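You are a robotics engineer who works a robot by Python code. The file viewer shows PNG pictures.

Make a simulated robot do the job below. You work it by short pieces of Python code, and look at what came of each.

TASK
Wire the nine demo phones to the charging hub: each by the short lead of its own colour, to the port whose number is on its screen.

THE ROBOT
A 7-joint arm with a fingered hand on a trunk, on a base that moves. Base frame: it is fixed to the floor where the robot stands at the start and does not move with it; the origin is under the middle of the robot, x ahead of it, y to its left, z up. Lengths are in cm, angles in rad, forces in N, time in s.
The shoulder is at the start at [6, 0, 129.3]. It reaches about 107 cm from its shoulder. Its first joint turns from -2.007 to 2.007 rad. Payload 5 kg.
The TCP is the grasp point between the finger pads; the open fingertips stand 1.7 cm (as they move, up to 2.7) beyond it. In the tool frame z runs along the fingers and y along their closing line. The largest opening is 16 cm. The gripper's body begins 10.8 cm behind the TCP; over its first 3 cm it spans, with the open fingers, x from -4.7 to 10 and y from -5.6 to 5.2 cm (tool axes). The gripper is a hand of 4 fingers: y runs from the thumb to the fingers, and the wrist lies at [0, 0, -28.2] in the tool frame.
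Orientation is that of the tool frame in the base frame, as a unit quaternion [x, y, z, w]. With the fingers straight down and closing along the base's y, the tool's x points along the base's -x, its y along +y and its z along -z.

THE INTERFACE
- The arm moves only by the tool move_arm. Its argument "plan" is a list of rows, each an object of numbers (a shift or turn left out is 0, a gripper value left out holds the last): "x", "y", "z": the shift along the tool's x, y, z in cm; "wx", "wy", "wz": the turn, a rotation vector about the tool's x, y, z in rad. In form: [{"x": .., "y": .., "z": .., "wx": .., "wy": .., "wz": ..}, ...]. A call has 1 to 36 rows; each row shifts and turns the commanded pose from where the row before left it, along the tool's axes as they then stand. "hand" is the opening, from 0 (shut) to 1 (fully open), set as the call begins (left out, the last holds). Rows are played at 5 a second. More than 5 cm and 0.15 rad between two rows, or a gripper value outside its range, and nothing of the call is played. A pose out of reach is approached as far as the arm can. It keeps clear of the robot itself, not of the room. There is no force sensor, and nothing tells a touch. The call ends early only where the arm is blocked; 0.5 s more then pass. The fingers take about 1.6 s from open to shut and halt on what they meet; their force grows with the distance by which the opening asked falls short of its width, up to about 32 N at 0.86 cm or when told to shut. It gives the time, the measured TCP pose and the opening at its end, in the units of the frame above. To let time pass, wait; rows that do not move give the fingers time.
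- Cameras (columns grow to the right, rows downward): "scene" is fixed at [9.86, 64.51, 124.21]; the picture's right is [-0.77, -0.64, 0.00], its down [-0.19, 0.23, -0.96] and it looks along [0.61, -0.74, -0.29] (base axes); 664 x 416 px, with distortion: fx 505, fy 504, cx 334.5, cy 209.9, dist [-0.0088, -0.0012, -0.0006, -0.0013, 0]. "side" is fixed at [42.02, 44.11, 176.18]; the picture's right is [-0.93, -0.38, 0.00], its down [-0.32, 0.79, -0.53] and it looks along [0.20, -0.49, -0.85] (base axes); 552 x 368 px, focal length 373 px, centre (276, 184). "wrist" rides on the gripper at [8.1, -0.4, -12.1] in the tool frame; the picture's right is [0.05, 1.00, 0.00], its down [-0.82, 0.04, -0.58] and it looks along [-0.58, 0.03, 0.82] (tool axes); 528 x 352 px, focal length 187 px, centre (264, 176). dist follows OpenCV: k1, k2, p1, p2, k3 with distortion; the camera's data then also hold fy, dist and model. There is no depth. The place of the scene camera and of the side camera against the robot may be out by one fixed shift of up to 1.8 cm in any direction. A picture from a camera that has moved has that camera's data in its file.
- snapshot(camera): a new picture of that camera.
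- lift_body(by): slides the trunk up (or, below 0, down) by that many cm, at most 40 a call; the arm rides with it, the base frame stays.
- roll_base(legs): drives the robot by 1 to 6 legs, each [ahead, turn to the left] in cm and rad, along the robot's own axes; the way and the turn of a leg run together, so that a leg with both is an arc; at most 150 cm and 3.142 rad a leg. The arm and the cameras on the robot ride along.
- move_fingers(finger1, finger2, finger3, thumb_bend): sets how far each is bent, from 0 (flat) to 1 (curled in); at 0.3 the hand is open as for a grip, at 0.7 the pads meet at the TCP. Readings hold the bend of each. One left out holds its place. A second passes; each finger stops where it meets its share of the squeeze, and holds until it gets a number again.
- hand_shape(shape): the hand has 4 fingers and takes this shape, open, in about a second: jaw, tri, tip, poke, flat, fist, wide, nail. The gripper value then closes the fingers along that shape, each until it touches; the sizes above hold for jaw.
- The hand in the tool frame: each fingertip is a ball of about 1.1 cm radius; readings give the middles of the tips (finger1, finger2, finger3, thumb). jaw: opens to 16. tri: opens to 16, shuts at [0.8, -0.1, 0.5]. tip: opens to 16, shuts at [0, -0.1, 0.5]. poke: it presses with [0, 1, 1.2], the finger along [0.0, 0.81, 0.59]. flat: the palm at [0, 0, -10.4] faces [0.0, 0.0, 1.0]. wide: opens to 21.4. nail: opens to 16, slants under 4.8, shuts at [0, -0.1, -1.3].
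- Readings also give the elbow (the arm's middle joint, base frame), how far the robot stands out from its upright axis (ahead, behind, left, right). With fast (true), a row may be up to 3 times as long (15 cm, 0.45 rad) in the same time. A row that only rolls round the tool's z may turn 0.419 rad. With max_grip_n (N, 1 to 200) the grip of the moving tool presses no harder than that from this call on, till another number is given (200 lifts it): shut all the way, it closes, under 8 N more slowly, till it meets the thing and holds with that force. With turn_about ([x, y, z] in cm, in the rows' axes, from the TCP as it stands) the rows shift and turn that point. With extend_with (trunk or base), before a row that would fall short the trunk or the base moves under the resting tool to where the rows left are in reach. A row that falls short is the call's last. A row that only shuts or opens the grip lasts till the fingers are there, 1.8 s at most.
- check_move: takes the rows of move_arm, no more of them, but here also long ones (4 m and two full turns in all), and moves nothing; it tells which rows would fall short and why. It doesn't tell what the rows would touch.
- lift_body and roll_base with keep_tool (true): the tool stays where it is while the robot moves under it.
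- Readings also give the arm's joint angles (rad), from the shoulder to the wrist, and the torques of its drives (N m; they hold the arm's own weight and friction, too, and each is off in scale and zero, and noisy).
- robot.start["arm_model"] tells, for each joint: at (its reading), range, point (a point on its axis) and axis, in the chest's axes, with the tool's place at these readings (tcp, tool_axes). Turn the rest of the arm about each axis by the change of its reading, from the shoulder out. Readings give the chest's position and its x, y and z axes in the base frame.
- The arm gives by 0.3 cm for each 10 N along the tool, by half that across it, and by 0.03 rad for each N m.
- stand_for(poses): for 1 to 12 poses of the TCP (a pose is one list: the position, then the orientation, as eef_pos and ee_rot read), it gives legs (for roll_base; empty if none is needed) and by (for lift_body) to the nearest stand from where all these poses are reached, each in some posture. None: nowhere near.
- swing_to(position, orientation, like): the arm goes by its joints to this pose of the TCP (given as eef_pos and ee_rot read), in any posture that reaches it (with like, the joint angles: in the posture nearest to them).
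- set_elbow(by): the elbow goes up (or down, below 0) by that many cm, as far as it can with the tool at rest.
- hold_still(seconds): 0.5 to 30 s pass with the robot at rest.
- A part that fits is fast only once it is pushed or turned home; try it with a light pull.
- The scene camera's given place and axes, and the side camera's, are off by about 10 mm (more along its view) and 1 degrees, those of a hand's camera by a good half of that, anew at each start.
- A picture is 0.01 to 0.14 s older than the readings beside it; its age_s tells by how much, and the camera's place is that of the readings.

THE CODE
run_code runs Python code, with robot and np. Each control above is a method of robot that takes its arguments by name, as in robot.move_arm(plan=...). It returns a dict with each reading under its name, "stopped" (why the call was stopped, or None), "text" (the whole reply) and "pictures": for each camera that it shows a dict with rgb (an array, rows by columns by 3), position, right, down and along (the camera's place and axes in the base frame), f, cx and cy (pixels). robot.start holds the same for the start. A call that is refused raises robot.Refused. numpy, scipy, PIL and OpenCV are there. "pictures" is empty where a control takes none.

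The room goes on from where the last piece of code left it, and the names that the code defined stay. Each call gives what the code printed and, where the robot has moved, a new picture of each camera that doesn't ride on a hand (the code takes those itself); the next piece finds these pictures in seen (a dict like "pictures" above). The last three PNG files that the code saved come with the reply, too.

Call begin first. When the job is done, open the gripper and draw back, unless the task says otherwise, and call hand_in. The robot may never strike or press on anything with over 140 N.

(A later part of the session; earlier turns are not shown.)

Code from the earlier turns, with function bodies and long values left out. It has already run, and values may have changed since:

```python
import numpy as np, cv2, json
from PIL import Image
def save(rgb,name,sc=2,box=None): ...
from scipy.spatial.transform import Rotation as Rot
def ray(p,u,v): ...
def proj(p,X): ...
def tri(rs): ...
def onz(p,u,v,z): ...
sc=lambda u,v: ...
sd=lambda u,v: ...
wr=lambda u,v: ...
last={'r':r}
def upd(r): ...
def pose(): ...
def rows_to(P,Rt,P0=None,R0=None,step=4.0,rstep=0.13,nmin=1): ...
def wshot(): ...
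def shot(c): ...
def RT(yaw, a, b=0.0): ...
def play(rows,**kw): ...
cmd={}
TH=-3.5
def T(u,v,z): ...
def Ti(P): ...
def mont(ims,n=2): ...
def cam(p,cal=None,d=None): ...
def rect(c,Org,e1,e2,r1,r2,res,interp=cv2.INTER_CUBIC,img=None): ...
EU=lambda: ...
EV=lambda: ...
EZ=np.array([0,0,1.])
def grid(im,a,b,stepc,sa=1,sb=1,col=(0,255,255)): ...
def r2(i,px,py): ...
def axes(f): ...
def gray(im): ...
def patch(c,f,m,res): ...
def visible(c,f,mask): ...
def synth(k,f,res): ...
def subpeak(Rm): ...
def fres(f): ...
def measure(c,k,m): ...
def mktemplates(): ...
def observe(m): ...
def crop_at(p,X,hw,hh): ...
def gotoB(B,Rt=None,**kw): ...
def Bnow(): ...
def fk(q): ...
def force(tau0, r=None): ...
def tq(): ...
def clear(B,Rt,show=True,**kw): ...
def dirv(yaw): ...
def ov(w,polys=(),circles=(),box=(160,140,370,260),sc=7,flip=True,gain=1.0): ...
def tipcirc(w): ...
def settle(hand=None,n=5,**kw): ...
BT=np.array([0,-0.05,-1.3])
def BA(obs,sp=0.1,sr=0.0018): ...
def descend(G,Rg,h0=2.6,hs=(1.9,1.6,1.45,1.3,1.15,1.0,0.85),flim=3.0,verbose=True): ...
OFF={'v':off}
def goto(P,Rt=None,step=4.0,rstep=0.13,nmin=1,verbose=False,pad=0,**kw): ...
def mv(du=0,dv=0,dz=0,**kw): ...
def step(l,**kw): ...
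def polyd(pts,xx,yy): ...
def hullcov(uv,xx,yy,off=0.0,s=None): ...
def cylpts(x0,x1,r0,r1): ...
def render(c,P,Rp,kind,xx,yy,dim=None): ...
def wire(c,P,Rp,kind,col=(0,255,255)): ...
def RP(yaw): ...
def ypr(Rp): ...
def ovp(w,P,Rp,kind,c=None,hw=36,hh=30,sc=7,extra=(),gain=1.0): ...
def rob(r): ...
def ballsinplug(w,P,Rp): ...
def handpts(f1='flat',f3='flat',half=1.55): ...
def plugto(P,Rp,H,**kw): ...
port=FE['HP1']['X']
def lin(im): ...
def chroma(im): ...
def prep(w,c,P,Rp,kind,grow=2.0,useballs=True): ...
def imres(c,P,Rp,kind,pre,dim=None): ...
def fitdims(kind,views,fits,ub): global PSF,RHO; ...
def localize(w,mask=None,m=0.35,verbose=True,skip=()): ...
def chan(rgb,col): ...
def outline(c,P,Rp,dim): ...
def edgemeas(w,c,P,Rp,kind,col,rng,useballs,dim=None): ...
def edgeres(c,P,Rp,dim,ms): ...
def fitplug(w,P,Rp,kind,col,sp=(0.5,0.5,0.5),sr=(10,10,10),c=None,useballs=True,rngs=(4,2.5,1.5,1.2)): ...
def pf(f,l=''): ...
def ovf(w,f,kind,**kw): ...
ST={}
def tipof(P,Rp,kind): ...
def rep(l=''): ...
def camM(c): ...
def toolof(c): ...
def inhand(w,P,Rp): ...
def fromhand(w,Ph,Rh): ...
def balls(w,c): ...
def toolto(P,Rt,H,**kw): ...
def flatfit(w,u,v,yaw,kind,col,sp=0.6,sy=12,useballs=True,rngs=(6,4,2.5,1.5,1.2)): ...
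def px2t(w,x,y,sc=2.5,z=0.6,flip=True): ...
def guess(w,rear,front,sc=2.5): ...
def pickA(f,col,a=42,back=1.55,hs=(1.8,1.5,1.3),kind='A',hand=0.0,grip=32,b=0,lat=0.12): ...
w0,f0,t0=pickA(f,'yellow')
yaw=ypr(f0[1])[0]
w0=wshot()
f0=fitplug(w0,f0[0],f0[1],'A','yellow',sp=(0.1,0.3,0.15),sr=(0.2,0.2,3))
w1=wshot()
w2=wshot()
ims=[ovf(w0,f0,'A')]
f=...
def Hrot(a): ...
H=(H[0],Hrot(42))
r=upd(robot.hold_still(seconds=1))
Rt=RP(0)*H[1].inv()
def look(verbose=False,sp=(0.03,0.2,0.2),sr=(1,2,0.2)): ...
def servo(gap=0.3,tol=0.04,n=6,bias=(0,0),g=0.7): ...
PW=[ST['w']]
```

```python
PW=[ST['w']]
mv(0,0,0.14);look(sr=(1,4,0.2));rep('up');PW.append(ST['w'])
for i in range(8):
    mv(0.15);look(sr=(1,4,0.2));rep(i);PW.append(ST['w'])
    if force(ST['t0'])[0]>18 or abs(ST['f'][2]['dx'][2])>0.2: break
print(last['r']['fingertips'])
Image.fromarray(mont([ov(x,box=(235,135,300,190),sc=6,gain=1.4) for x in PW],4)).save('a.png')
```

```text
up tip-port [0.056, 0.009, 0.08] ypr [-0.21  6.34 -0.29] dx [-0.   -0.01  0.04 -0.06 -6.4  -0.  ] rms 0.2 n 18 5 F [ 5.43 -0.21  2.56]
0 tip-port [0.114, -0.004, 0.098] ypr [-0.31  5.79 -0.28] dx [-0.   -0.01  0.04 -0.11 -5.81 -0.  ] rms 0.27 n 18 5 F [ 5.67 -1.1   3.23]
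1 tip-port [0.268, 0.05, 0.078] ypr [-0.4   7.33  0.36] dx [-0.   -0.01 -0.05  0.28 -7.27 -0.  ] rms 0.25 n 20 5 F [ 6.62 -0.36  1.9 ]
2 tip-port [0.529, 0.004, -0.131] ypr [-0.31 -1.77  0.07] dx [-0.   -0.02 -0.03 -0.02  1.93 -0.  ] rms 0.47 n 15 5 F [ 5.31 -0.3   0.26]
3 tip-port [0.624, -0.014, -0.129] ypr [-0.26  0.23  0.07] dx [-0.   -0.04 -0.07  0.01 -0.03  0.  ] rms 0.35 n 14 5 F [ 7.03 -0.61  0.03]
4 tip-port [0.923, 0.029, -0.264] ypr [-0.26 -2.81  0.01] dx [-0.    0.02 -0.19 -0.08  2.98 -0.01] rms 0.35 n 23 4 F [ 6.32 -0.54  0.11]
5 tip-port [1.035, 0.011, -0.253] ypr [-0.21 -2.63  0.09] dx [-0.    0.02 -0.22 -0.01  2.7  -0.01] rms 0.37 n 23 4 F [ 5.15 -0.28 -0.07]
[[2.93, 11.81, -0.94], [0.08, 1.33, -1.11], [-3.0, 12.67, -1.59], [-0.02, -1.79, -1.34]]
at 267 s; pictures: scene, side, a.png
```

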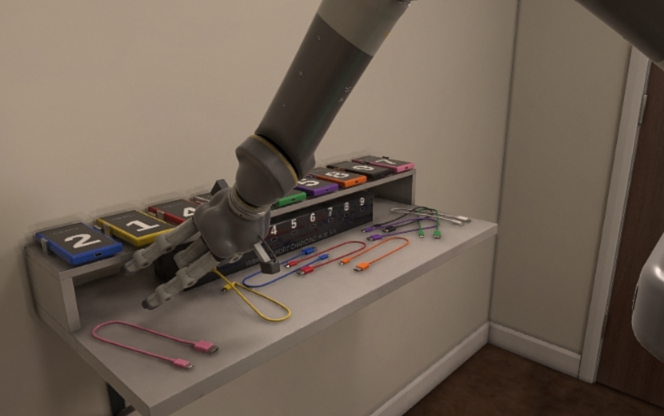

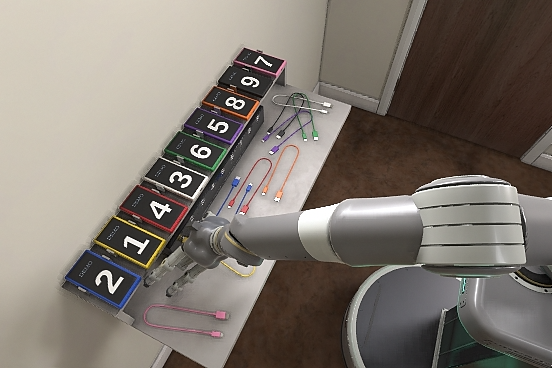

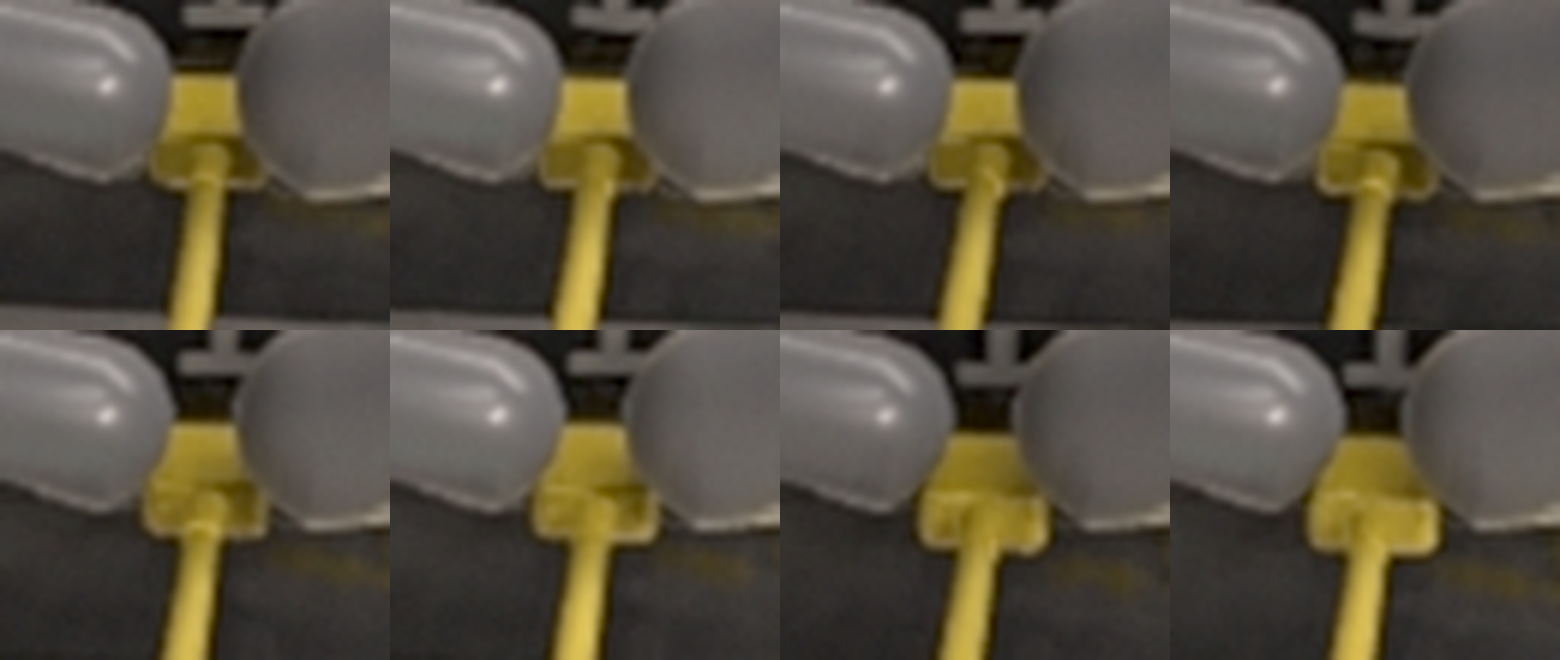

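```python
def freefit(w,H,back=0.0,sp=(0.6,0.2,0.2),sr=(3,5,1)):
    P,Rq=fromhand(w,*H);f=fitplug(w,P-back*Rq.apply([1,0,0]),Rq,ST['kind'],ST['col'],sp=sp,sr=sr);pf(f);print('   tip',Ti(tipof(*f[:2],ST['kind']))-Ti(ST['port']),'inhand',inhand(w,*f[:2])[0],'cam',Ti(cam(w)['position']));return f
w=PW[-1];f=freefit(w,ST['H'],1.1);Hs=inhand(w,*f[:2]);ims=[ovf(w,f,'A',gain=1.4)]
for x,b in zip(PW[3:6],(0.4,0.6,0.8)): freefit(x,ST['H'],b)
for i in range(3):
    mv(-0.2);w=wshot();localize(w,skip=('HP1',),verbose=False);f=freefit(w,Hs);print(force(ST['t0']))
    if i!=1: ims.append(ovf(w,f,'A',gain=1.4))
Image.fromarray(mont(ims,3)).save('a.png')
```

```text
[-0.57 18.28 88.91] [-0.35  4.71  0.42] rms 0.25 n 34 dx [ 0.29 -0.01 -0.12  0.31 -4.64 -0.12]
   tip [ 0.22 -0.02  0.1 ] inhand [ 0.36 -0.24 -0.08] cam [-14.43  17.67  93.18]
 [-0.96 18.34 88.92] [-0.48  5.91  1.22] rms 0.1 n 20 dx [-0.05 -0.03  0.08  1.15 -5.85 -0.04]
   tip [-0.17  0.03  0.15] inhand [-0.05 -0.27  0.01] cam [-15.18  17.8   92.99]
 [-0.99 18.32 88.99] [-0.36  4.92 -0.56] rms 0.14 n 23 dx [-0.12 -0.01  0.05 -0.64 -4.76 -0.07]
   tip [-0.2   0.01  0.19] inhand [ 0.18 -0.24 -0.15] cam [-14.95  17.74  93.06]
 [-0.97 18.3  88.95] [-0.32  5.87  0.85] rms 0.14 n 24 dx [ 0.01 -0.02  0.04  0.78 -5.67 -0.02]
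   tip [-0.18  0.    0.18] inhand [ 0.23 -0.26 -0.19] cam [-14.86  17.73  93.02]
 [-0.5  18.29 88.87] [-0.17  5.78  0.4 ] rms 0.24 n 34 dx [ 0.06  0.01 -0.03  0.01 -0.99  0.17]
   tip [ 0.29 -0.    0.1 ] inhand [ 0.32 -0.24 -0.02] cam [-14.43  17.68  93.14]
[-1.87 -2.34  3.78]
 [-0.5  18.27 88.89] [-0.21  4.38 -0.19] rms 0.21 n 34 dx [ 0.06  0.   -0.05 -0.62  0.64  0.03]
   tip [ 0.29 -0.03  0.06] inhand [ 0.34 -0.24 -0.01] cam [-14.45  17.63  93.12]
[-6.75 -2.6   2.79]
 [-0.75 18.26 88.99] [-0.57  3.11 -0.  ] rms 0.35 n 33 dx [-0.05  0.03 -0.01 -0.44  1.88 -0.26]
   tip [ 0.05 -0.05  0.12] inhand [ 0.4  -0.21 -0.1 ] cam [-14.58  17.61  93.19]
[-8.42 -2.22  4.3 ]
at 269 s; pictures: scene, side, a.png
```

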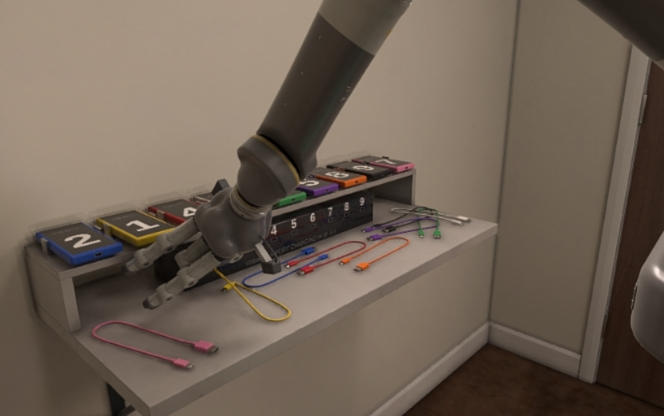

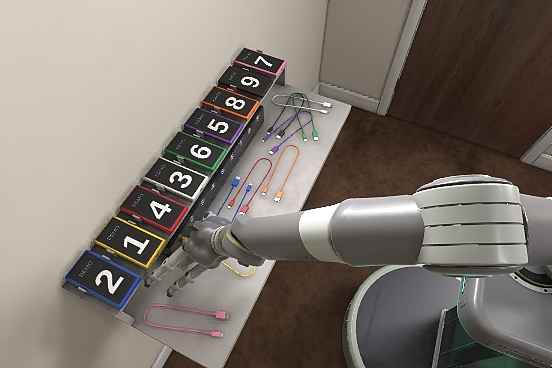

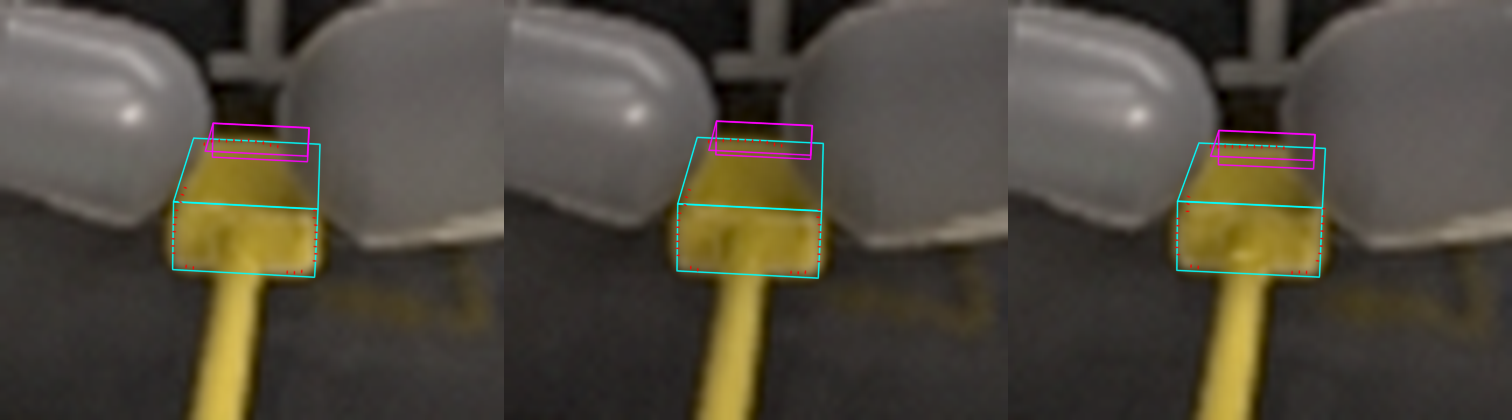

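```python
ims=[]
for i in range(4):
    mv(-0.25);w=wshot();localize(w,skip=('HP1',),verbose=False);f=freefit(w,Hs);print(force(ST['t0']))
    ims.append(ovf(w,f,'A',gain=1.4,hw=28,hh=26))
Image.fromarray(mont(ims,4)).save('a.png')
```

```text
[-0.74 18.25 88.92] [-0.4   4.51  0.43] rms 0.27 n 33 dx [ 0.21  0.05 -0.1   0.04  0.59 -0.11]
   tip [ 0.05 -0.05  0.1 ] inhand [ 0.25 -0.2   0.13] cam [-14.85  17.59  93.17]
[-8.41 -2.01  4.2 ]
 [-0.93 18.26 88.84] [-0.07  5.88 -0.75] rms 0.24 n 32 dx [ 0.33  0.05 -0.09 -1.13 -0.85  0.22]
   tip [-0.14 -0.03  0.07] inhand [ 0.15 -0.19  0.19] cam [-15.14  17.59  93.08]
[-4.25 -1.24  2.92]
 [-1.24 18.31 88.87] [ 0.03  5.88 -0.5 ] rms 0.21 n 33 dx [ 0.35  0.05 -0.1  -0.89 -0.95  0.35]
   tip [-0.45  0.02  0.11] inhand [ 0.15 -0.19  0.21] cam [-15.47  17.64  93.16]
[-0.5  -0.82 -0.05]
 [-1.58 18.27 88.95] [ 0.08  5.82 -0.49] rms 0.23 n 33 dx [ 0.31  0.06 -0.09 -0.85 -0.76  0.41]
   tip [-0.79 -0.02  0.18] inhand [ 0.16 -0.19  0.18] cam [-15.78  17.6   93.19]
[-1.32 -0.79  0.24]
at 271 s; pictures: scene, side, a.png
```

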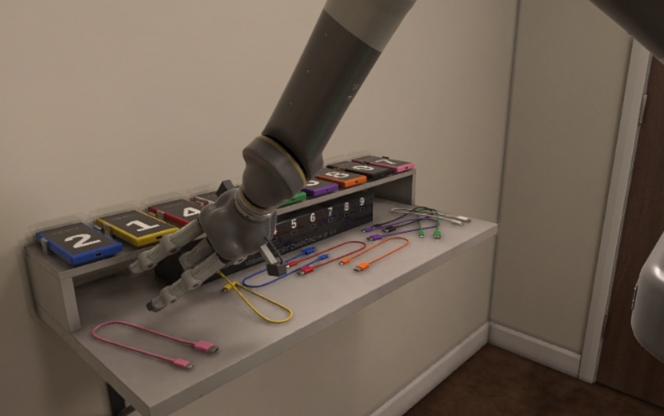

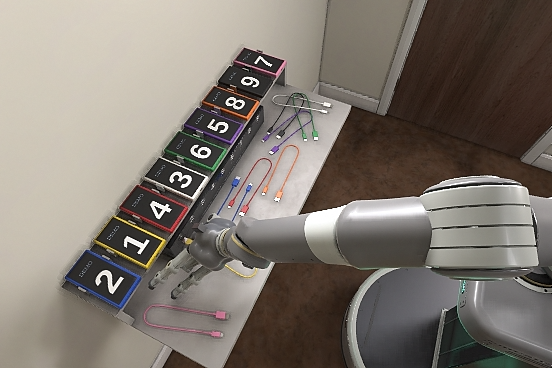

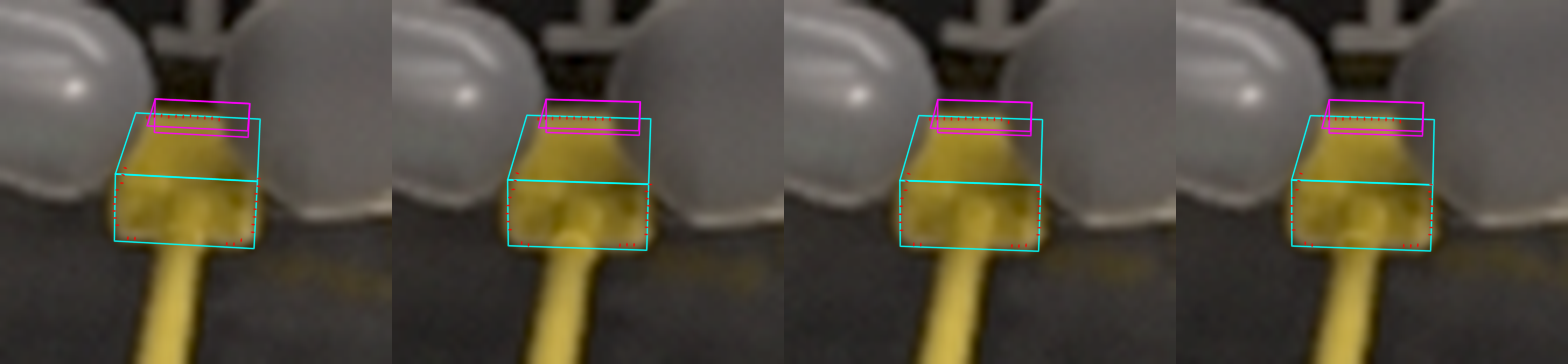

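```python
SHELL={'A':(1.2,1.2,0.45),'C':(0.7,0.83,0.25)}
H=inhand(w,*f[:2]);H=(H[0],Hrot(42)*Rot.from_euler('y',-5.5,degrees=True));ST['H']=H
plugto(T(1.26-2.21-0.6,18.29,88.98),RP(0),H,step=1,rstep=0.04,pad=1)
servo(0.3,bias=(0,0.03))
ST['t0']=tq();Hs=ST['H']
for i in range(8):
    mv(0.2);w=wshot();localize(w,skip=('HP1',),verbose=False);f=freefit(w,Hs,sp=(0.3,0.2,0.2),sr=(1,3,0.3));Hs=(inhand(w,*f[:2])[0],ST['H'][1]);print('   F',force(ST['t0']))
    if ballsinplug(w,*f[:2])[:,0].mean()>0.15: break
Image.fromarray(ovf(w,f,'A',gain=1.4)).save('a.png')
```

```text
servo tip-port [-0.668, -0.072, 0.14] ypr [-0.18  0.05 -0.25] dx [ 0.   -0.   -0.   -0.16  0.17  0.02] rms 0.2 n 32 6 F [-1.25 -0.37  1.99]
servo tip-port [-0.314, -0.044, 0.024] ypr [-0.2   0.02 -0.2 ] dx [ 0.   -0.   -0.   -0.17  0.11  0.03] rms 0.24 n 32 5 F [-4.48 -0.38  4.24]
servo tip-port [-0.319, -0.011, 0.037] ypr [-0.16  0.06 -0.22] dx [ 0.   -0.   -0.   -0.2   0.12  0.02] rms 0.23 n 32 5 F [-2.04 -0.38  2.32]
 [-0.95 18.29 89.02] [-0.2   1.03  0.05] rms 0.22 n 32 dx [ 0.1   0.   -0.02  0.04 -0.79  0.03]
   tip [ 0.   -0.    0.08] inhand [ 0.1  -0.19  0.25] cam [-14.76  17.64  94.67]
   F [-1.35 -0.27  1.88]
 [-0.93 18.3  89.03] [-0.22  0.92 -0.05] rms 0.28 n 32 dx [-0.03  0.01  0.01 -0.07 -0.68  0.01]
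   tip [0.02 0.   0.09] inhand [ 0.12 -0.18  0.23] cam [-14.71  17.64  94.68]
   F [ 4.06  0.37 -1.2 ]
 [-0.84 18.31 89.04] [-0.15  0.5  -0.24] rms 0.27 n 33 dx [ 0.01 -0.   -0.02 -0.23 -0.34  0.02]
   tip [0.11 0.01 0.08] inhand [ 0.12 -0.18  0.25] cam [-14.62  17.64  94.71]
   F [ 6.35 -0.59 -0.27]
 [-0.73 18.31 88.98] [-0.16  2.26 -0.17] rms 0.22 n 33 dx [-0.18  0.02  0.04 -0.18 -2.15  0.  ]
   tip [0.22 0.01 0.09] inhand [ 0.24 -0.17  0.11] cam [-14.34  17.62  94.63]
   F [ 3.49 -0.54  0.1 ]
 [-0.83 18.28 89.05] [-0.22  2.58  0.08] rms 0.33 n 28 dx [-0.23 -0.02  0.05  0.09 -2.45 -0.04]
   tip [ 0.12 -0.02  0.17] inhand [ 0.38 -0.19 -0.06] cam [-14.21  17.62  94.64]
   F [4.67 0.99 0.35]
 [-0.7  18.36 89.01] [-0.1   1.59 -0.17] rms 0.19 n 33 dx [-0.08  0.02 -0.1  -0.18 -1.34  0.05]
   tip [0.25 0.07 0.09] inhand [ 0.5  -0.17 -0.03] cam [-14.01  17.67  94.67]
   F [3.37 1.02 1.06]
 [-0.65 18.38 88.95] [-0.23  4.02  0.1 ] rms 0.22 n 36 dx [-0.22 -0.04  0.03  0.13 -3.94 -0.08]
   tip [0.29 0.08 0.12] inhand [ 0.66 -0.2  -0.19] cam [-13.73  17.73  94.62]
   F [4.69 0.62 1.17]
 [-0.69 18.39 88.98] [-0.16  3.43  0.26] rms 0.24 n 37 dx [-0.06 -0.01  0.02  0.29 -3.39 -0.06]
   tip [0.25 0.09 0.13] inhand [ 0.7  -0.22 -0.24] cam [-13.71  17.74  94.63]
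   F [8.12 1.45 0.92]
at 278 s; pictures: scene, side, a.png
```

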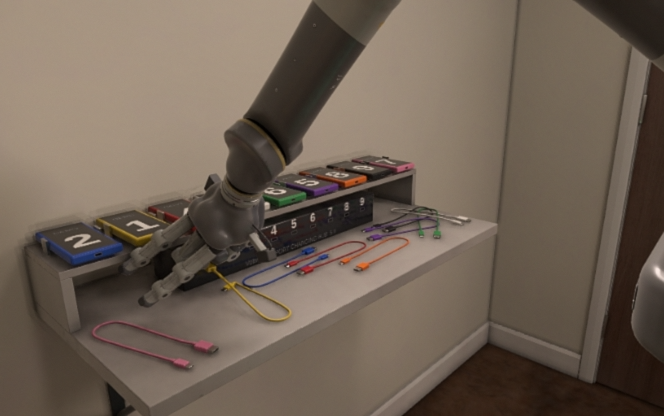

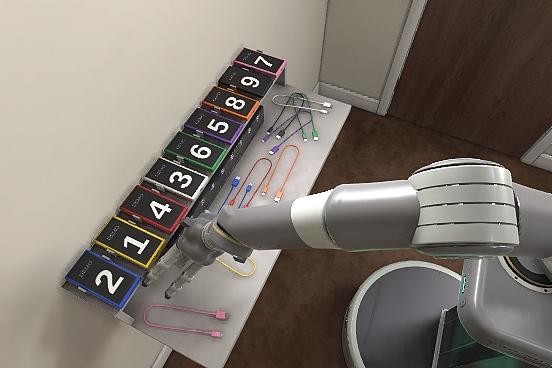

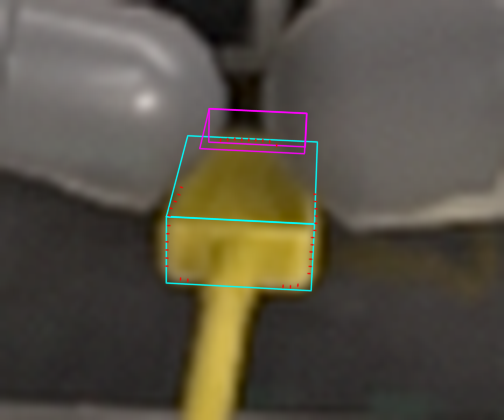

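```python
mv(-0.25);print(force(ST['t0']),last['r']['fingertips'])
r=settle(0.16);print(r['fingertips'])
w=wshot();localize(w,skip=('HP1',))
fp=fitplug(w,f[0],RP(0),'A','yellow',sp=(0.4,0.2,0.2),sr=(2,6,2));pf(fp);print(Ti(tipof(*fp[:2],'A'))-Ti(ST['port']))
Image.fromarray(ovf(w,fp,'A',gain=1.4,hw=60,hh=40,sc=8)).save('a.png')
```

```text
[2.04 0.92 2.07] [[2.94, 12.41, -1.38], [0.02, 1.1, -1.27], [-2.97, 12.48, -1.47], [-0.06, -1.67, -1.43]]
[[3.01, 12.3, -1.32], [-0.01, 2.33, -1.08], [-2.92, 13.19, -2.21], [-0.01, -2.6, -1.38]]
loc ['HP3', 'H4', 'HP4'] rms 0.04 d [-0.1  -0.11 -0.01] [-0.01  0.02 -0.06]
 [-0.51 18.37 88.9 ] [-1.57  4.67  0.29] rms 0.25 n 55 dx [ 0.19 -0.02 -0.08  0.22 -4.67 -1.56]
[0.44 0.02 0.1 ]
at 284 s; pictures: scene, side, a.png
```

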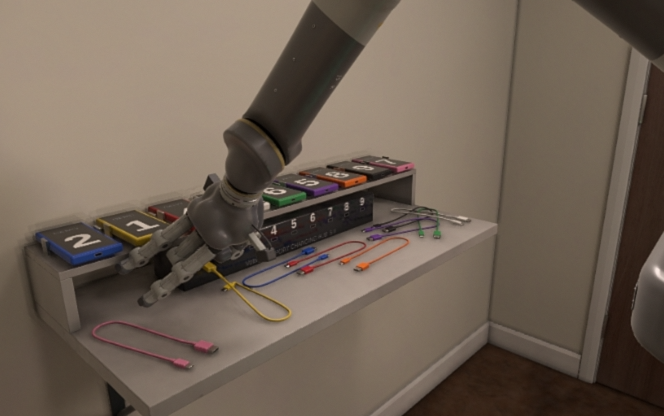

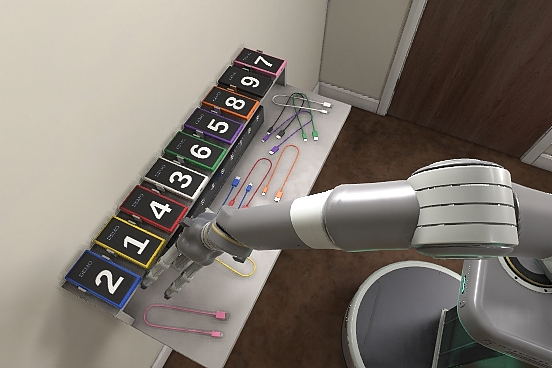

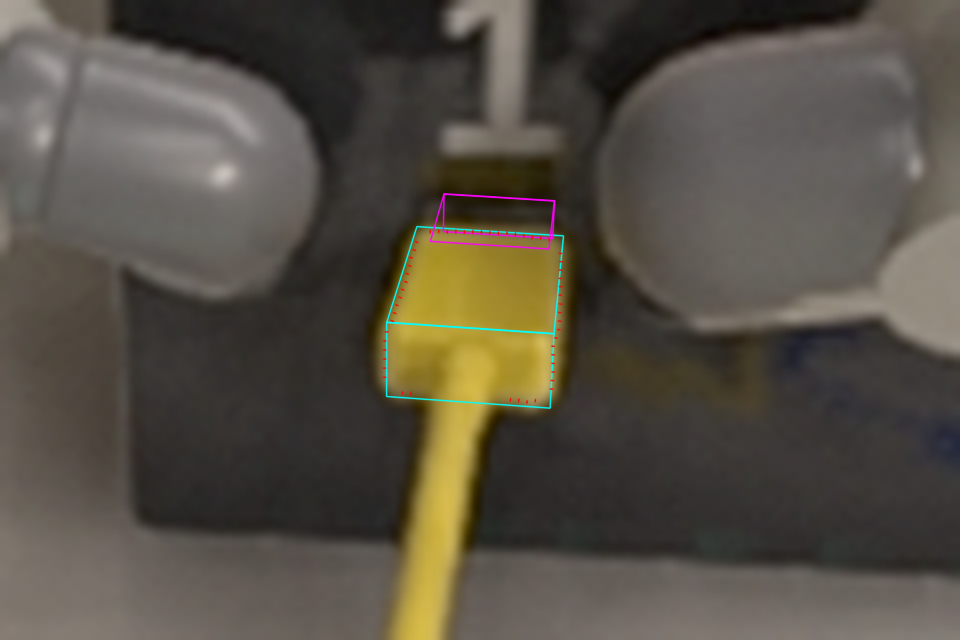

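```python
def Bcam(w):
    p,R=toolof(cam(w));t=w['tips'];mid=np.array([0,(t[1][1]-1.0+t[3][1]+1.2)/2,(t[1][2]+t[3][2])/2]);return p+R.apply(mid)
def portrel(X): return Ti(X)-Ti(ST['port'])
def Bservo(tgt,n=4,tol=0.06):
    for i in range(n):
        w=wshot();k=localize(w,skip=ST['skip'],verbose=False);d=np.array(tgt)-portrel(Bcam(w));print('B',portrel(Bcam(w)),k)
        if np.abs(d[1:]).max()<tol and abs(d[0])<0.2: break
        mv(*(d*(1 if np.abs(d).max()>0.25 else 0.7)),step=1,pad=1)
    return w
print(portrel(Bcam(w)))
rear=portrel(fp[0])[0]-1.01;print('rear',rear)
mv(-2.3,step=0.8);gotoB(cmd['P']+cmd['R'].apply(BT),RT(TH,45))
w=Bservo([rear-1.35,0.0,0.05])
r=settle(0.045);print(r['fingertips'],r['gripper_width'])
w=Bservo([rear-1.25,0.0,0.05])
f=fitplug(w,fp[0],fp[1],'A','yellow',sp=(0.1,0.2,0.2),sr=(1,3,1));pf(f)
Image.fromarray(ovf(w,f,'A',gain=1.4,hw=60,hh=40,sc=8)).save('a.png')
```

```text
[-1.89  0.33  1.26]
rear -2.7753522803155883
B [-4.15  0.38  1.17] 9
B [-4.16 -0.11  0.01] 7
B [-4.13 -0.09 -0.01] 7
B [-4.08 -0.05  0.05] 7
[[3.03, 12.24, -1.16], [-0.01, 1.38, -1.22], [-3.01, 12.52, -1.48], [0.02, -1.66, -1.38]] 0.79
B [-4.11 -0.01  0.11] 6
 [-0.5 18.3 88.8] [-1.57  4.95  0.17] rms 0.09 n 13 dx [-0.   -0.08 -0.1  -0.12 -0.28  0.  ]
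at 290 s; pictures: scene, side, a.png
```

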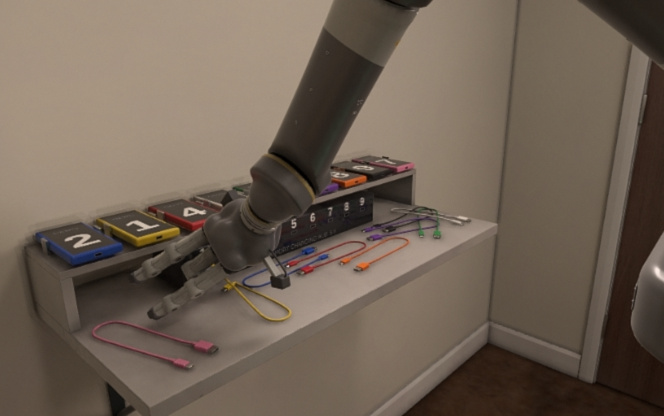

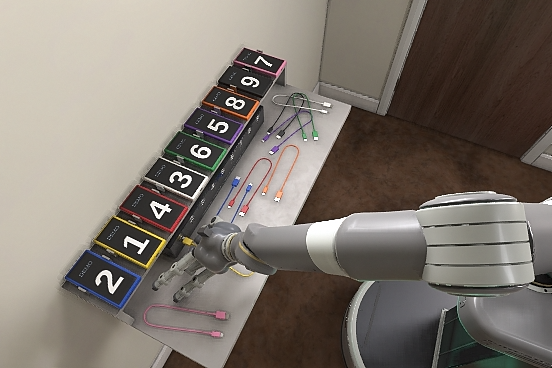

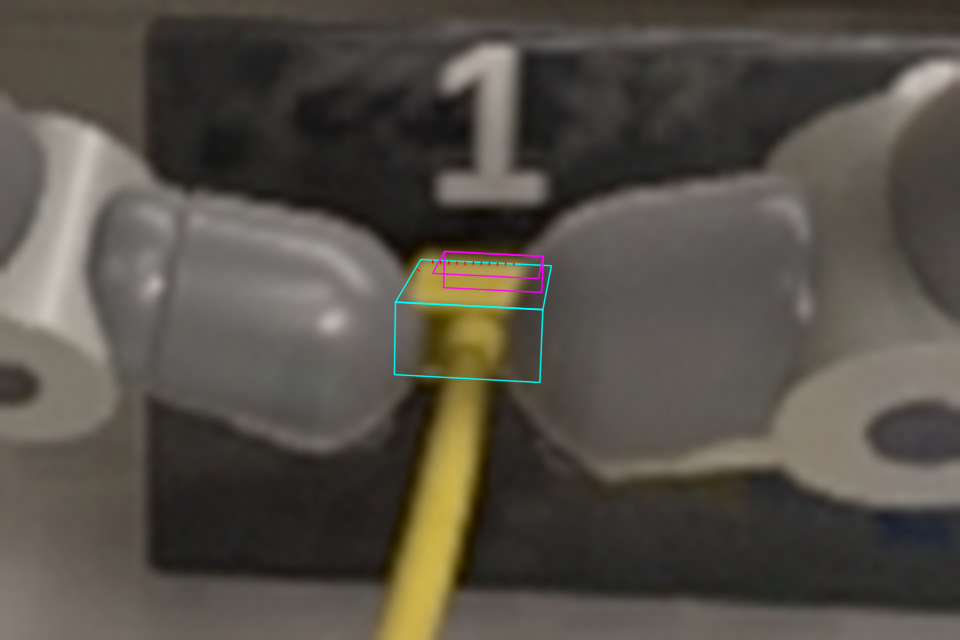

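```python
mv(0,-0.03,-0.15);ST['t0']=tq();PW=[]
for i in range(12):
    mv(0.2);w=wshot();k=localize(w,skip=ST['skip'],verbose=False);F=force(ST['t0']);PW.append(w)
    print(i,'B',portrel(Bcam(w)),k,'F',F,last['r']['fingertips'][1],last['r']['fingertips'][3],last['r']['fingertips'][2])
    if F[0]>20 or portrel(Bcam(w))[0]>-2.5: break
Image.fromarray(mont([ov(x,box=(232,135,302,195),sc=5,gain=1.4) for x in PW[1::2]+PW[-1:]],4)).save('a.png')
```

```text
0 B [-3.99 -0.07 -0.04] 6 F [-3.74 -1.14  3.51] [-0.01, 1.38, -1.22] [0.02, -1.66, -1.38] [-3.01, 12.52, -1.48]
1 B [-3.96 -0.08  0.03] 6 F [ 2.29 -1.17  0.89] [-0.01, 1.38, -1.22] [0.02, -1.66, -1.38] [-3.01, 12.52, -1.48]
2 B [-3.88  0.   -0.  ] 5 F [ 5.12 -1.4   1.7 ] [-0.01, 1.38, -1.22] [0.02, -1.66, -1.38] [-3.01, 12.52, -1.48]
3 B [-3.82  0.   -0.04] 5 F [ 8.7  -3.26  2.19] [-0.01, 1.38, -1.22] [0.02, -1.66, -1.38] [-3.01, 12.52, -1.48]
4 B [-3.72  0.07 -0.08] 5 F [11.36 -4.43  3.18] [-0.01, 1.38, -1.22] [0.02, -1.66, -1.38] [-3.01, 12.52, -1.48]
at [-1.55 18.62 87.96] err [-0.77  0.51  0.19] rot err(deg) [-0.13  0.08  0.22] q [-0.778, 0.876, -0.517, 1.806, 0.298, -0.171, -1.169]
5 B [-3.7   0.13 -0.04] 5 F [14.53 -4.08  3.3 ] [-0.07, 1.41, -1.3] [0.02, -1.66, -1.38] [-3.01, 12.52, -1.48]
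6 B [-3.61  0.11 -0.06] 5 F [19.11 -5.2   1.26] [0.02, 1.19, -1.12] [0.02, -1.66, -1.38] [-3.01, 12.52, -1.48]
at [-1.21 18.57 87.88] err [-0.83  0.46  0.11] rot err(deg) [-0.13  0.08  0.22] q [-0.777, 0.88, -0.515, 1.801, 0.297, -0.169, -1.169]
7 B [-3.63  0.18 -0.06] 4 F [21.3  -4.16  0.75] [-0.07, 1.3, -1.33] [0.02, -1.66, -1.38] [-3.01, 12.52, -1.48]
at 296 s; pictures: scene, side, a.png
```

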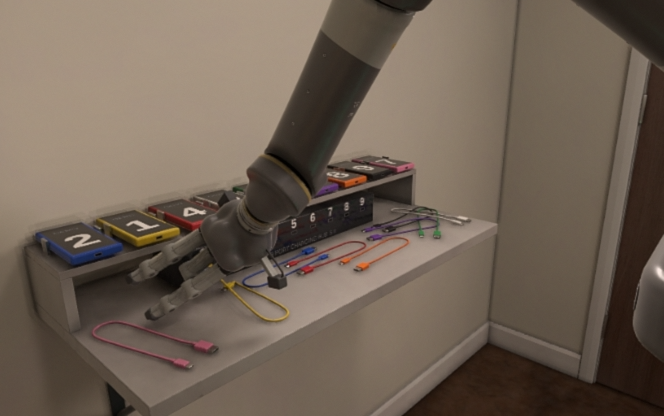

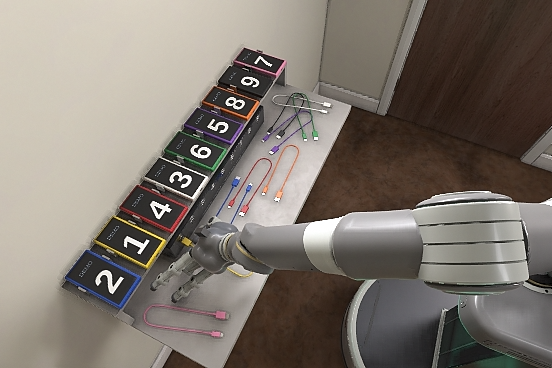

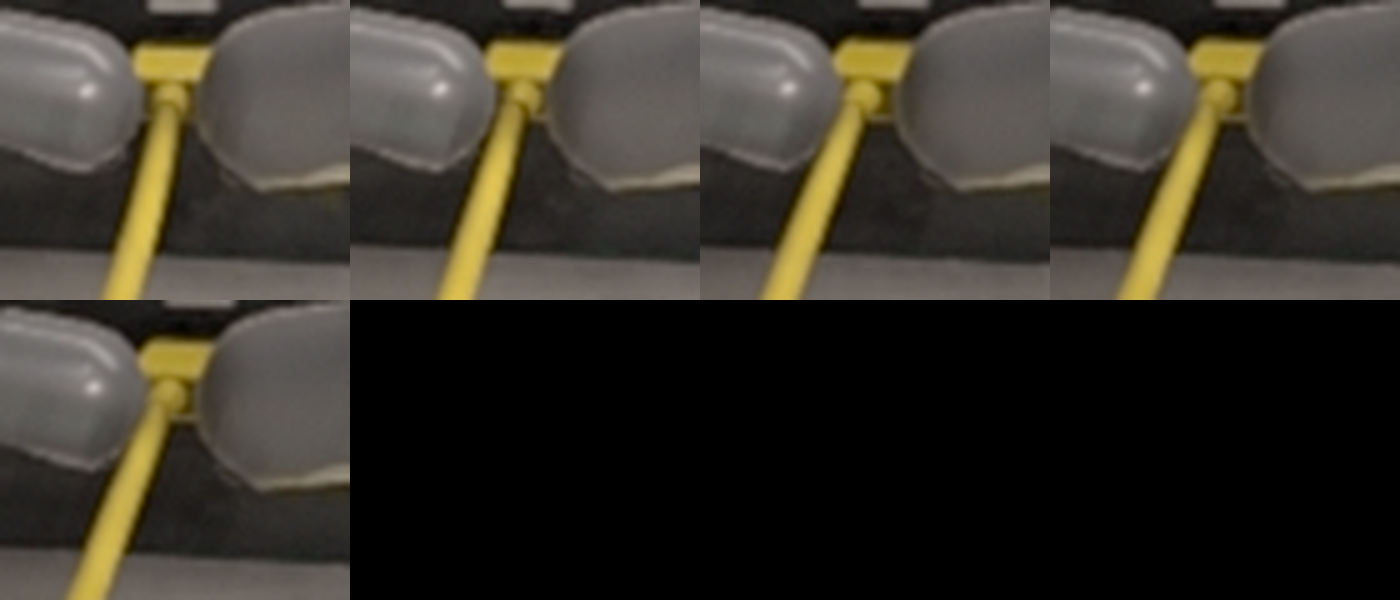

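```python
mv(-1.8,step=0.6);r=settle(0.3)
mv(-0.5,0,2.5,step=1)
V=[]
gotoB(T(-4.5,18.3,94),RT(TH,15),pad=1);w=wshot();localize(w,skip=ST['skip']);V.append(w)
gotoB(T(-4.5,18.3,93.5),RT(TH,-10),pad=1);w=wshot();localize(w,skip=ST['skip']);V.append(w)
ims=[]
for w in V:
    f=fitplug(w,T(-0.6,18.4,88.9),RP(-3),'A','yellow',sp=(0.4,0.3,0.15),sr=(3,4,5));pf(f);print(portrel(tipof(*f[:2],'A')));ims.append(ovf(w,f,'A',gain=1.5,sc=10))
Image.fromarray(mont(ims)).save('a.png')
```

```text
loc ['H1', 'Pyellow', 'Dyellow', 'Pred', 'Dred', 'HP4', 'H5', 'HP5', 'Pgreen', 'HP6'] rms 0.09 d [-0.06 -0.08  0.1 ] [ 0.03 -0.01 -0.04]
loc ['H1', 'H2', 'Pyellow'] rms 0.13 d [ 0.07 -0.02  0.21] [-0.11 -0.1   0.08]
 [-0.31 18.42 88.96] [-4.4   4.23  1.85] rms 0.15 n 44 dx [ 0.28  0.03  0.06  1.79 -4.25 -1.33]
[ 0.62 -0.04  0.15]
 [-0.16 18.42 88.9 ] [-4.23  0.42  2.17] rms 0.3 n 45 dx [ 0.44  0.04  0.    2.16 -0.44 -1.22]
[ 0.78 -0.03 -0.06]
at 303 s; pictures: scene, side, a.png
```

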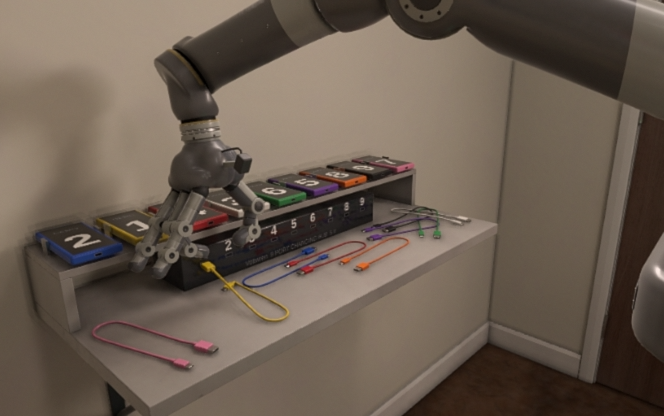

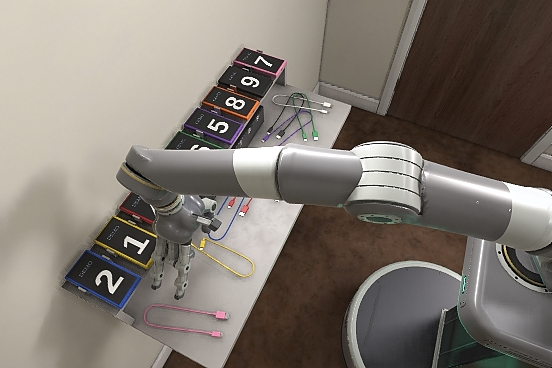

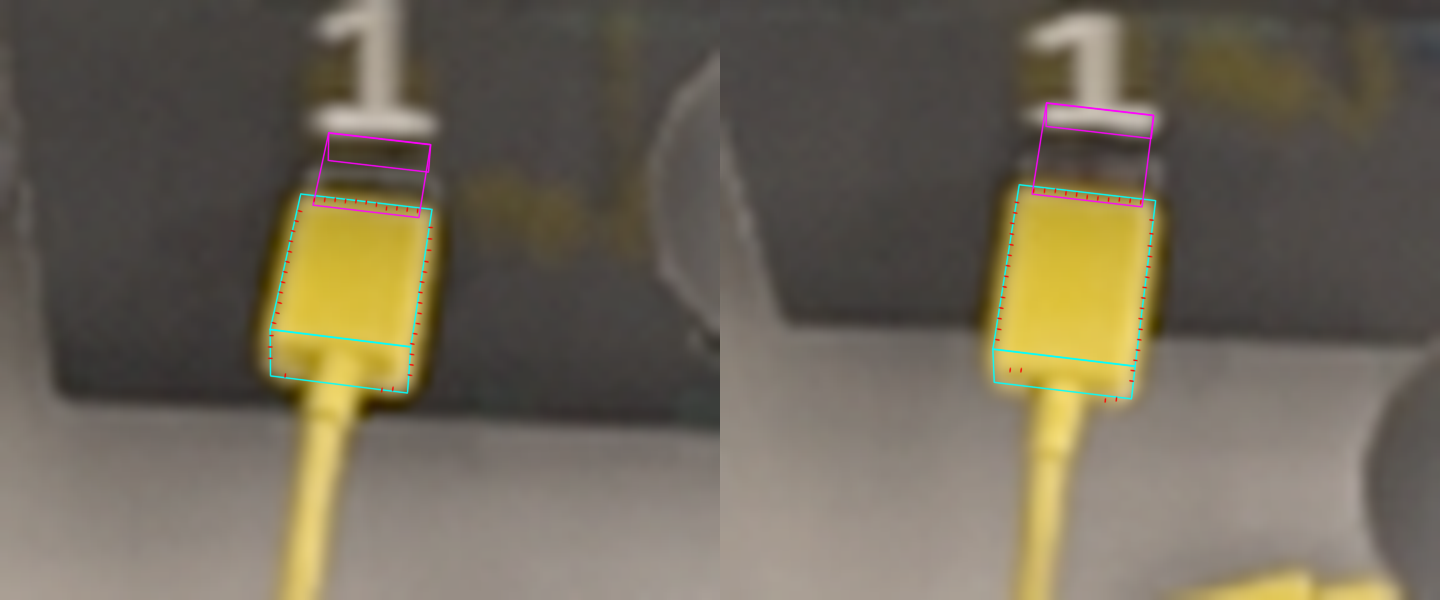

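```python
gotoB(T(-6.5,18.4,94),RT(TH,47))
r=upd(robot.move_fingers(finger1=0.0,finger3=0.0,finger2=0.635,thumb_bend=0.635));r=upd(robot.hold_still(seconds=1));print(r['fingertips'])
BTN=np.array([0,-0.05,-1.3]);BTT=np.array([0,-0.05,0.5]);BT=BTT
gotoB(T(-2.0,18.45,91.5)-OFF['v'],step=1.5)
w=Bservo([-2.1,0.17,1.2],n=1)
w=Bservo([-2.1,0.17,-0.08])
f=fitplug(w,T(-0.22,18.42,88.9),RP(-4.3),'A','yellow',sp=(0.1,0.2,0.2),sr=(1,3,1));pf(f);print(ballsinplug(w,*f[:2]))
ims=[ovf(w,f,'A',gain=1.4,hw=50,hh=36)]
ST['t0']=tq()
r=upd(robot.move_fingers(finger2=0.72,thumb_bend=0.72));r=upd(robot.hold_still(seconds=1));print(r['fingertips'],force(ST['t0']))
w=wshot();localize(w,skip=ST['skip']);print(portrel(Bcam(w)))
ims.append(ovf(w,f,'A',gain=1.4,hw=50,hh=36))
Image.fromarray(mont(ims)).save('a.png')
```

```text
[[2.96, 12.62, -1.68], [-0.05, 2.5, 0.63], [-2.94, 12.62, -1.57], [0.06, -2.59, 0.35]]
B [-3.26  0.06  2.65] 10
B [-2.02  0.18  1.22] 9
B [-2.2   0.27 -0.12] 7
B [-2.2   0.22 -0.16] 7
B [-2.18  0.12 -0.03] 8
 [-0.22 18.43 88.84] [-4.59  3.27  0.34] rms 0.18 n 40 dx [-0.    0.01 -0.06  0.33 -3.27 -0.28]
[[-0.74  2.38  0.07]
 [-0.62 -2.72  0.2 ]]
[[2.94, 12.57, -1.56], [-0.04, 2.4, 0.9], [-2.94, 12.62, -1.57], [-0.03, -0.83, 0.22]] [-1.64 10.23  1.02]
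loc ['HP3', 'Pred', 'H4', 'HP4', 'H5', 'HP5', 'Pgreen'] rms 0.09 d [-0.1   0.04  0.07] [ 0.    0.04 -0.06]
[-2.07  0.29 -0.1 ]
at 313 s; pictures: scene, side, a.png
```

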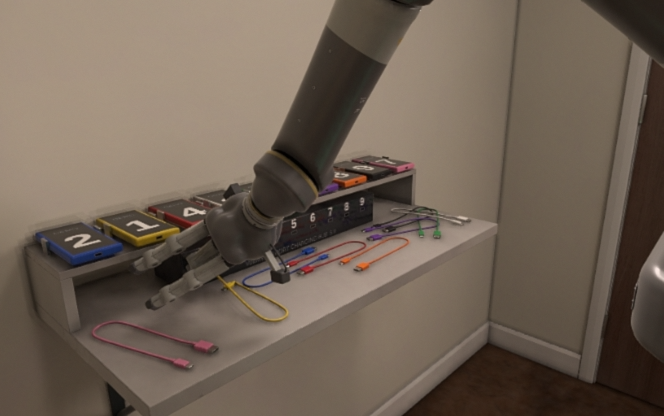

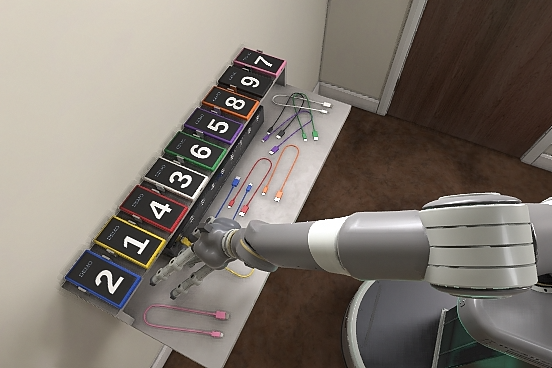

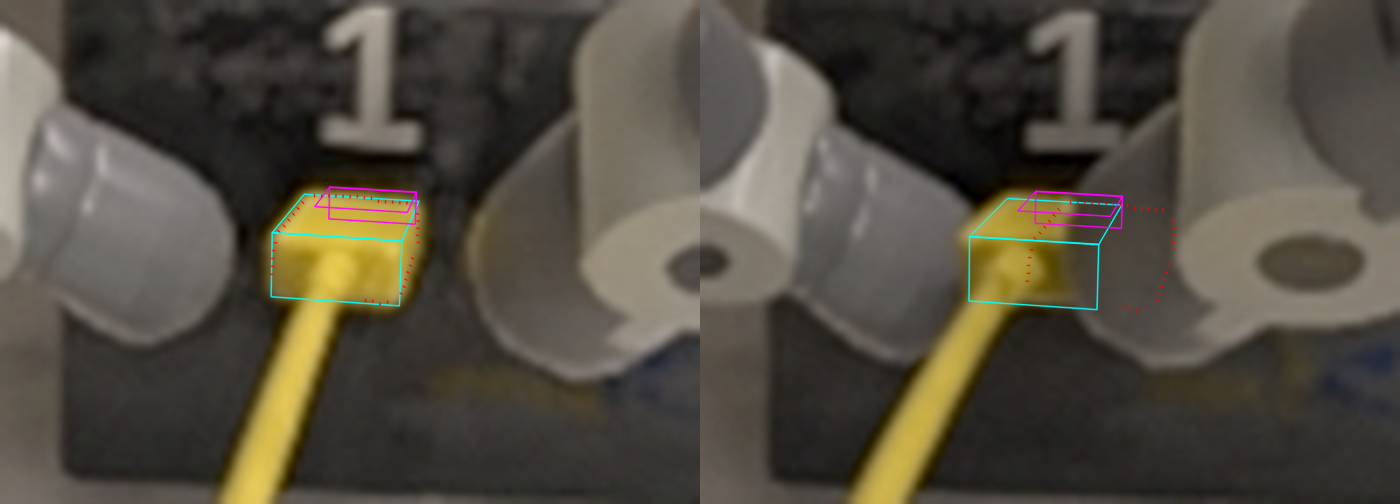

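```python
ims=[]
for i in range(4):
    mv(0,-0.25,0);w=wshot();k=localize(w,skip=ST['skip'],verbose=False);F=force(ST['t0'])
    print(i,'B',portrel(Bcam(w)),k,'F',F,last['r']['fingertips'][1],last['r']['fingertips'][3])
    ims.append(ovp(w,ST['port']-1.5*EU(),RP(0),'A',gain=1.4,hw=28,hh=26))
    if F[1]<-1: break
Image.fromarray(mont(ims,4)).save('a.png')
```

```text
0 B [-2.16  0.36 -0.03] 7 F [-0.37  8.93  0.1 ] [0.06, 2.51, 0.8] [-0.07, -0.75, 0.09]
1 B [-2.16  0.32 -0.03] 7 F [0.11 6.69 0.31] [0.06, 2.51, 0.8] [-0.07, -0.75, 0.09]
2 B [-2.15  0.36 -0.11] 7 F [-1.77  3.17 -0.39] [0.02, 2.57, 0.98] [0.09, -0.61, 0.04]
3 B [-2.16  0.43 -0.04] 7 F [-0.9   1.96  0.85] [0.04, 2.77, 0.99] [0.0, -0.52, -0.06]
at 315 s; pictures: scene, side, a.png
```

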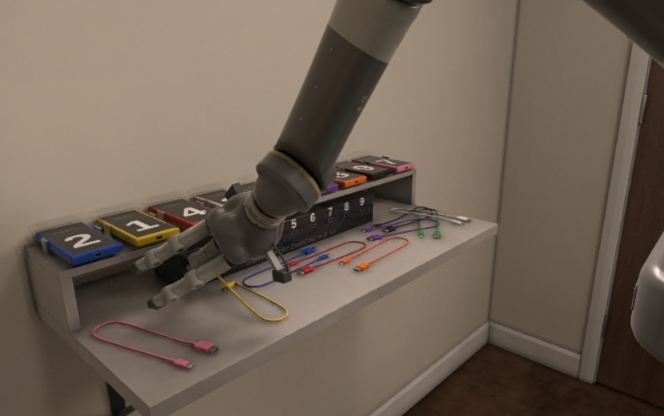

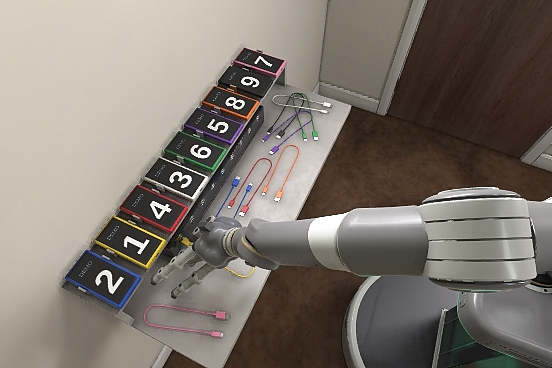

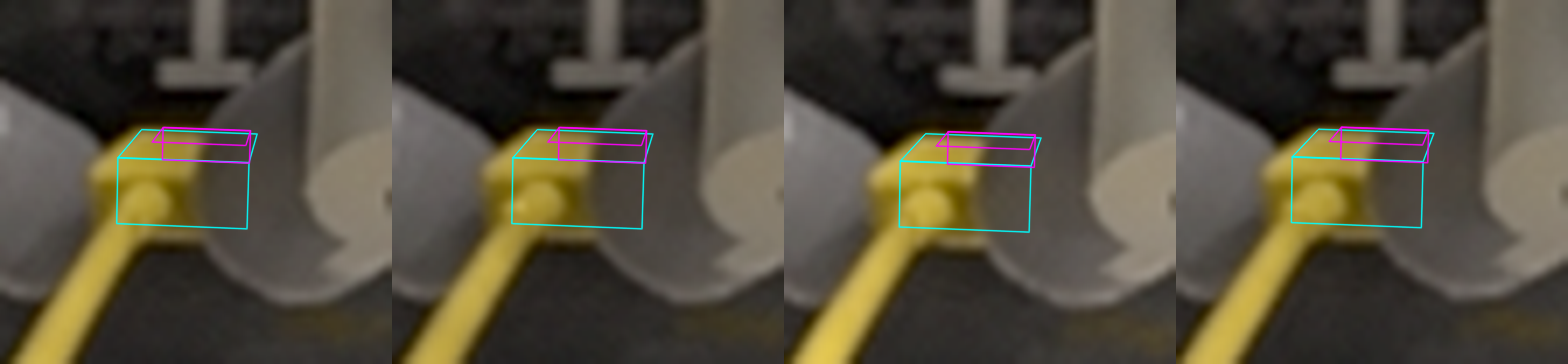

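```python
r=upd(robot.move_fingers(finger2=0.6,thumb_bend=0.66));print(r['fingertips'])
mv(0,0.6,0);r=upd(robot.move_fingers(finger2=0.62,thumb_bend=0.62));print(r['fingertips'])
w=Bservo([-4.1,0.35,-0.1],n=3)
f=fitplug(w,T(-0.22,18.5,88.9),RP(-7),'A','yellow',sp=(0.1,0.2,0.2),sr=(2,3,4));pf(f);print(ballsinplug(w,*f[:2]))
ims=[ovf(w,f,'A',gain=1.4,hw=50,hh=36)]
r=upd(robot.move_fingers(finger2=0.675,thumb_bend=0.675));print(r['fingertips'])
w=wshot();localize(w,skip=ST['skip']);print(portrel(Bcam(w)))
ims.append(ovf(w,f,'A',gain=1.4,hw=50,hh=36))
Image.fromarray(mont(ims)).save('a.png')
```

```text
[[2.94, 12.57, -1.56], [-0.02, 2.91, 0.79], [-2.94, 12.62, -1.57], [0.01, -2.19, 0.4]]
[[2.94, 12.57, -1.56], [-0.01, 2.59, 0.69], [-2.94, 12.62, -1.57], [0.02, -2.85, 0.4]]
B [-2.1  -0.27 -0.09] 8
B [-4.03  0.32  0.13] 9
B [-4.09  0.27 -0.22] 9
 [-0.23 18.52 88.88] [-7.67  2.82  0.69] rms 0.16 n 35 dx [-0.01  0.02 -0.02  0.67 -2.83 -0.65]
[[-2.84  2.36 -0.09]
 [-2.31 -3.16  0.09]]
[[2.94, 12.57, -1.56], [-0.05, 1.72, 0.66], [-2.94, 12.62, -1.57], [-0.03, -1.92, 0.45]]
loc ['H1', 'HP3', 'Pred', 'H4', 'HP4', 'H5', 'HP5', 'Pgreen'] rms 0.11 d [ 0.04 -0.06 -0.01] [-0.08  0.07 -0.01]
[-4.08  0.35 -0.2 ]
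at 321 s; pictures: scene, side, a.png
```

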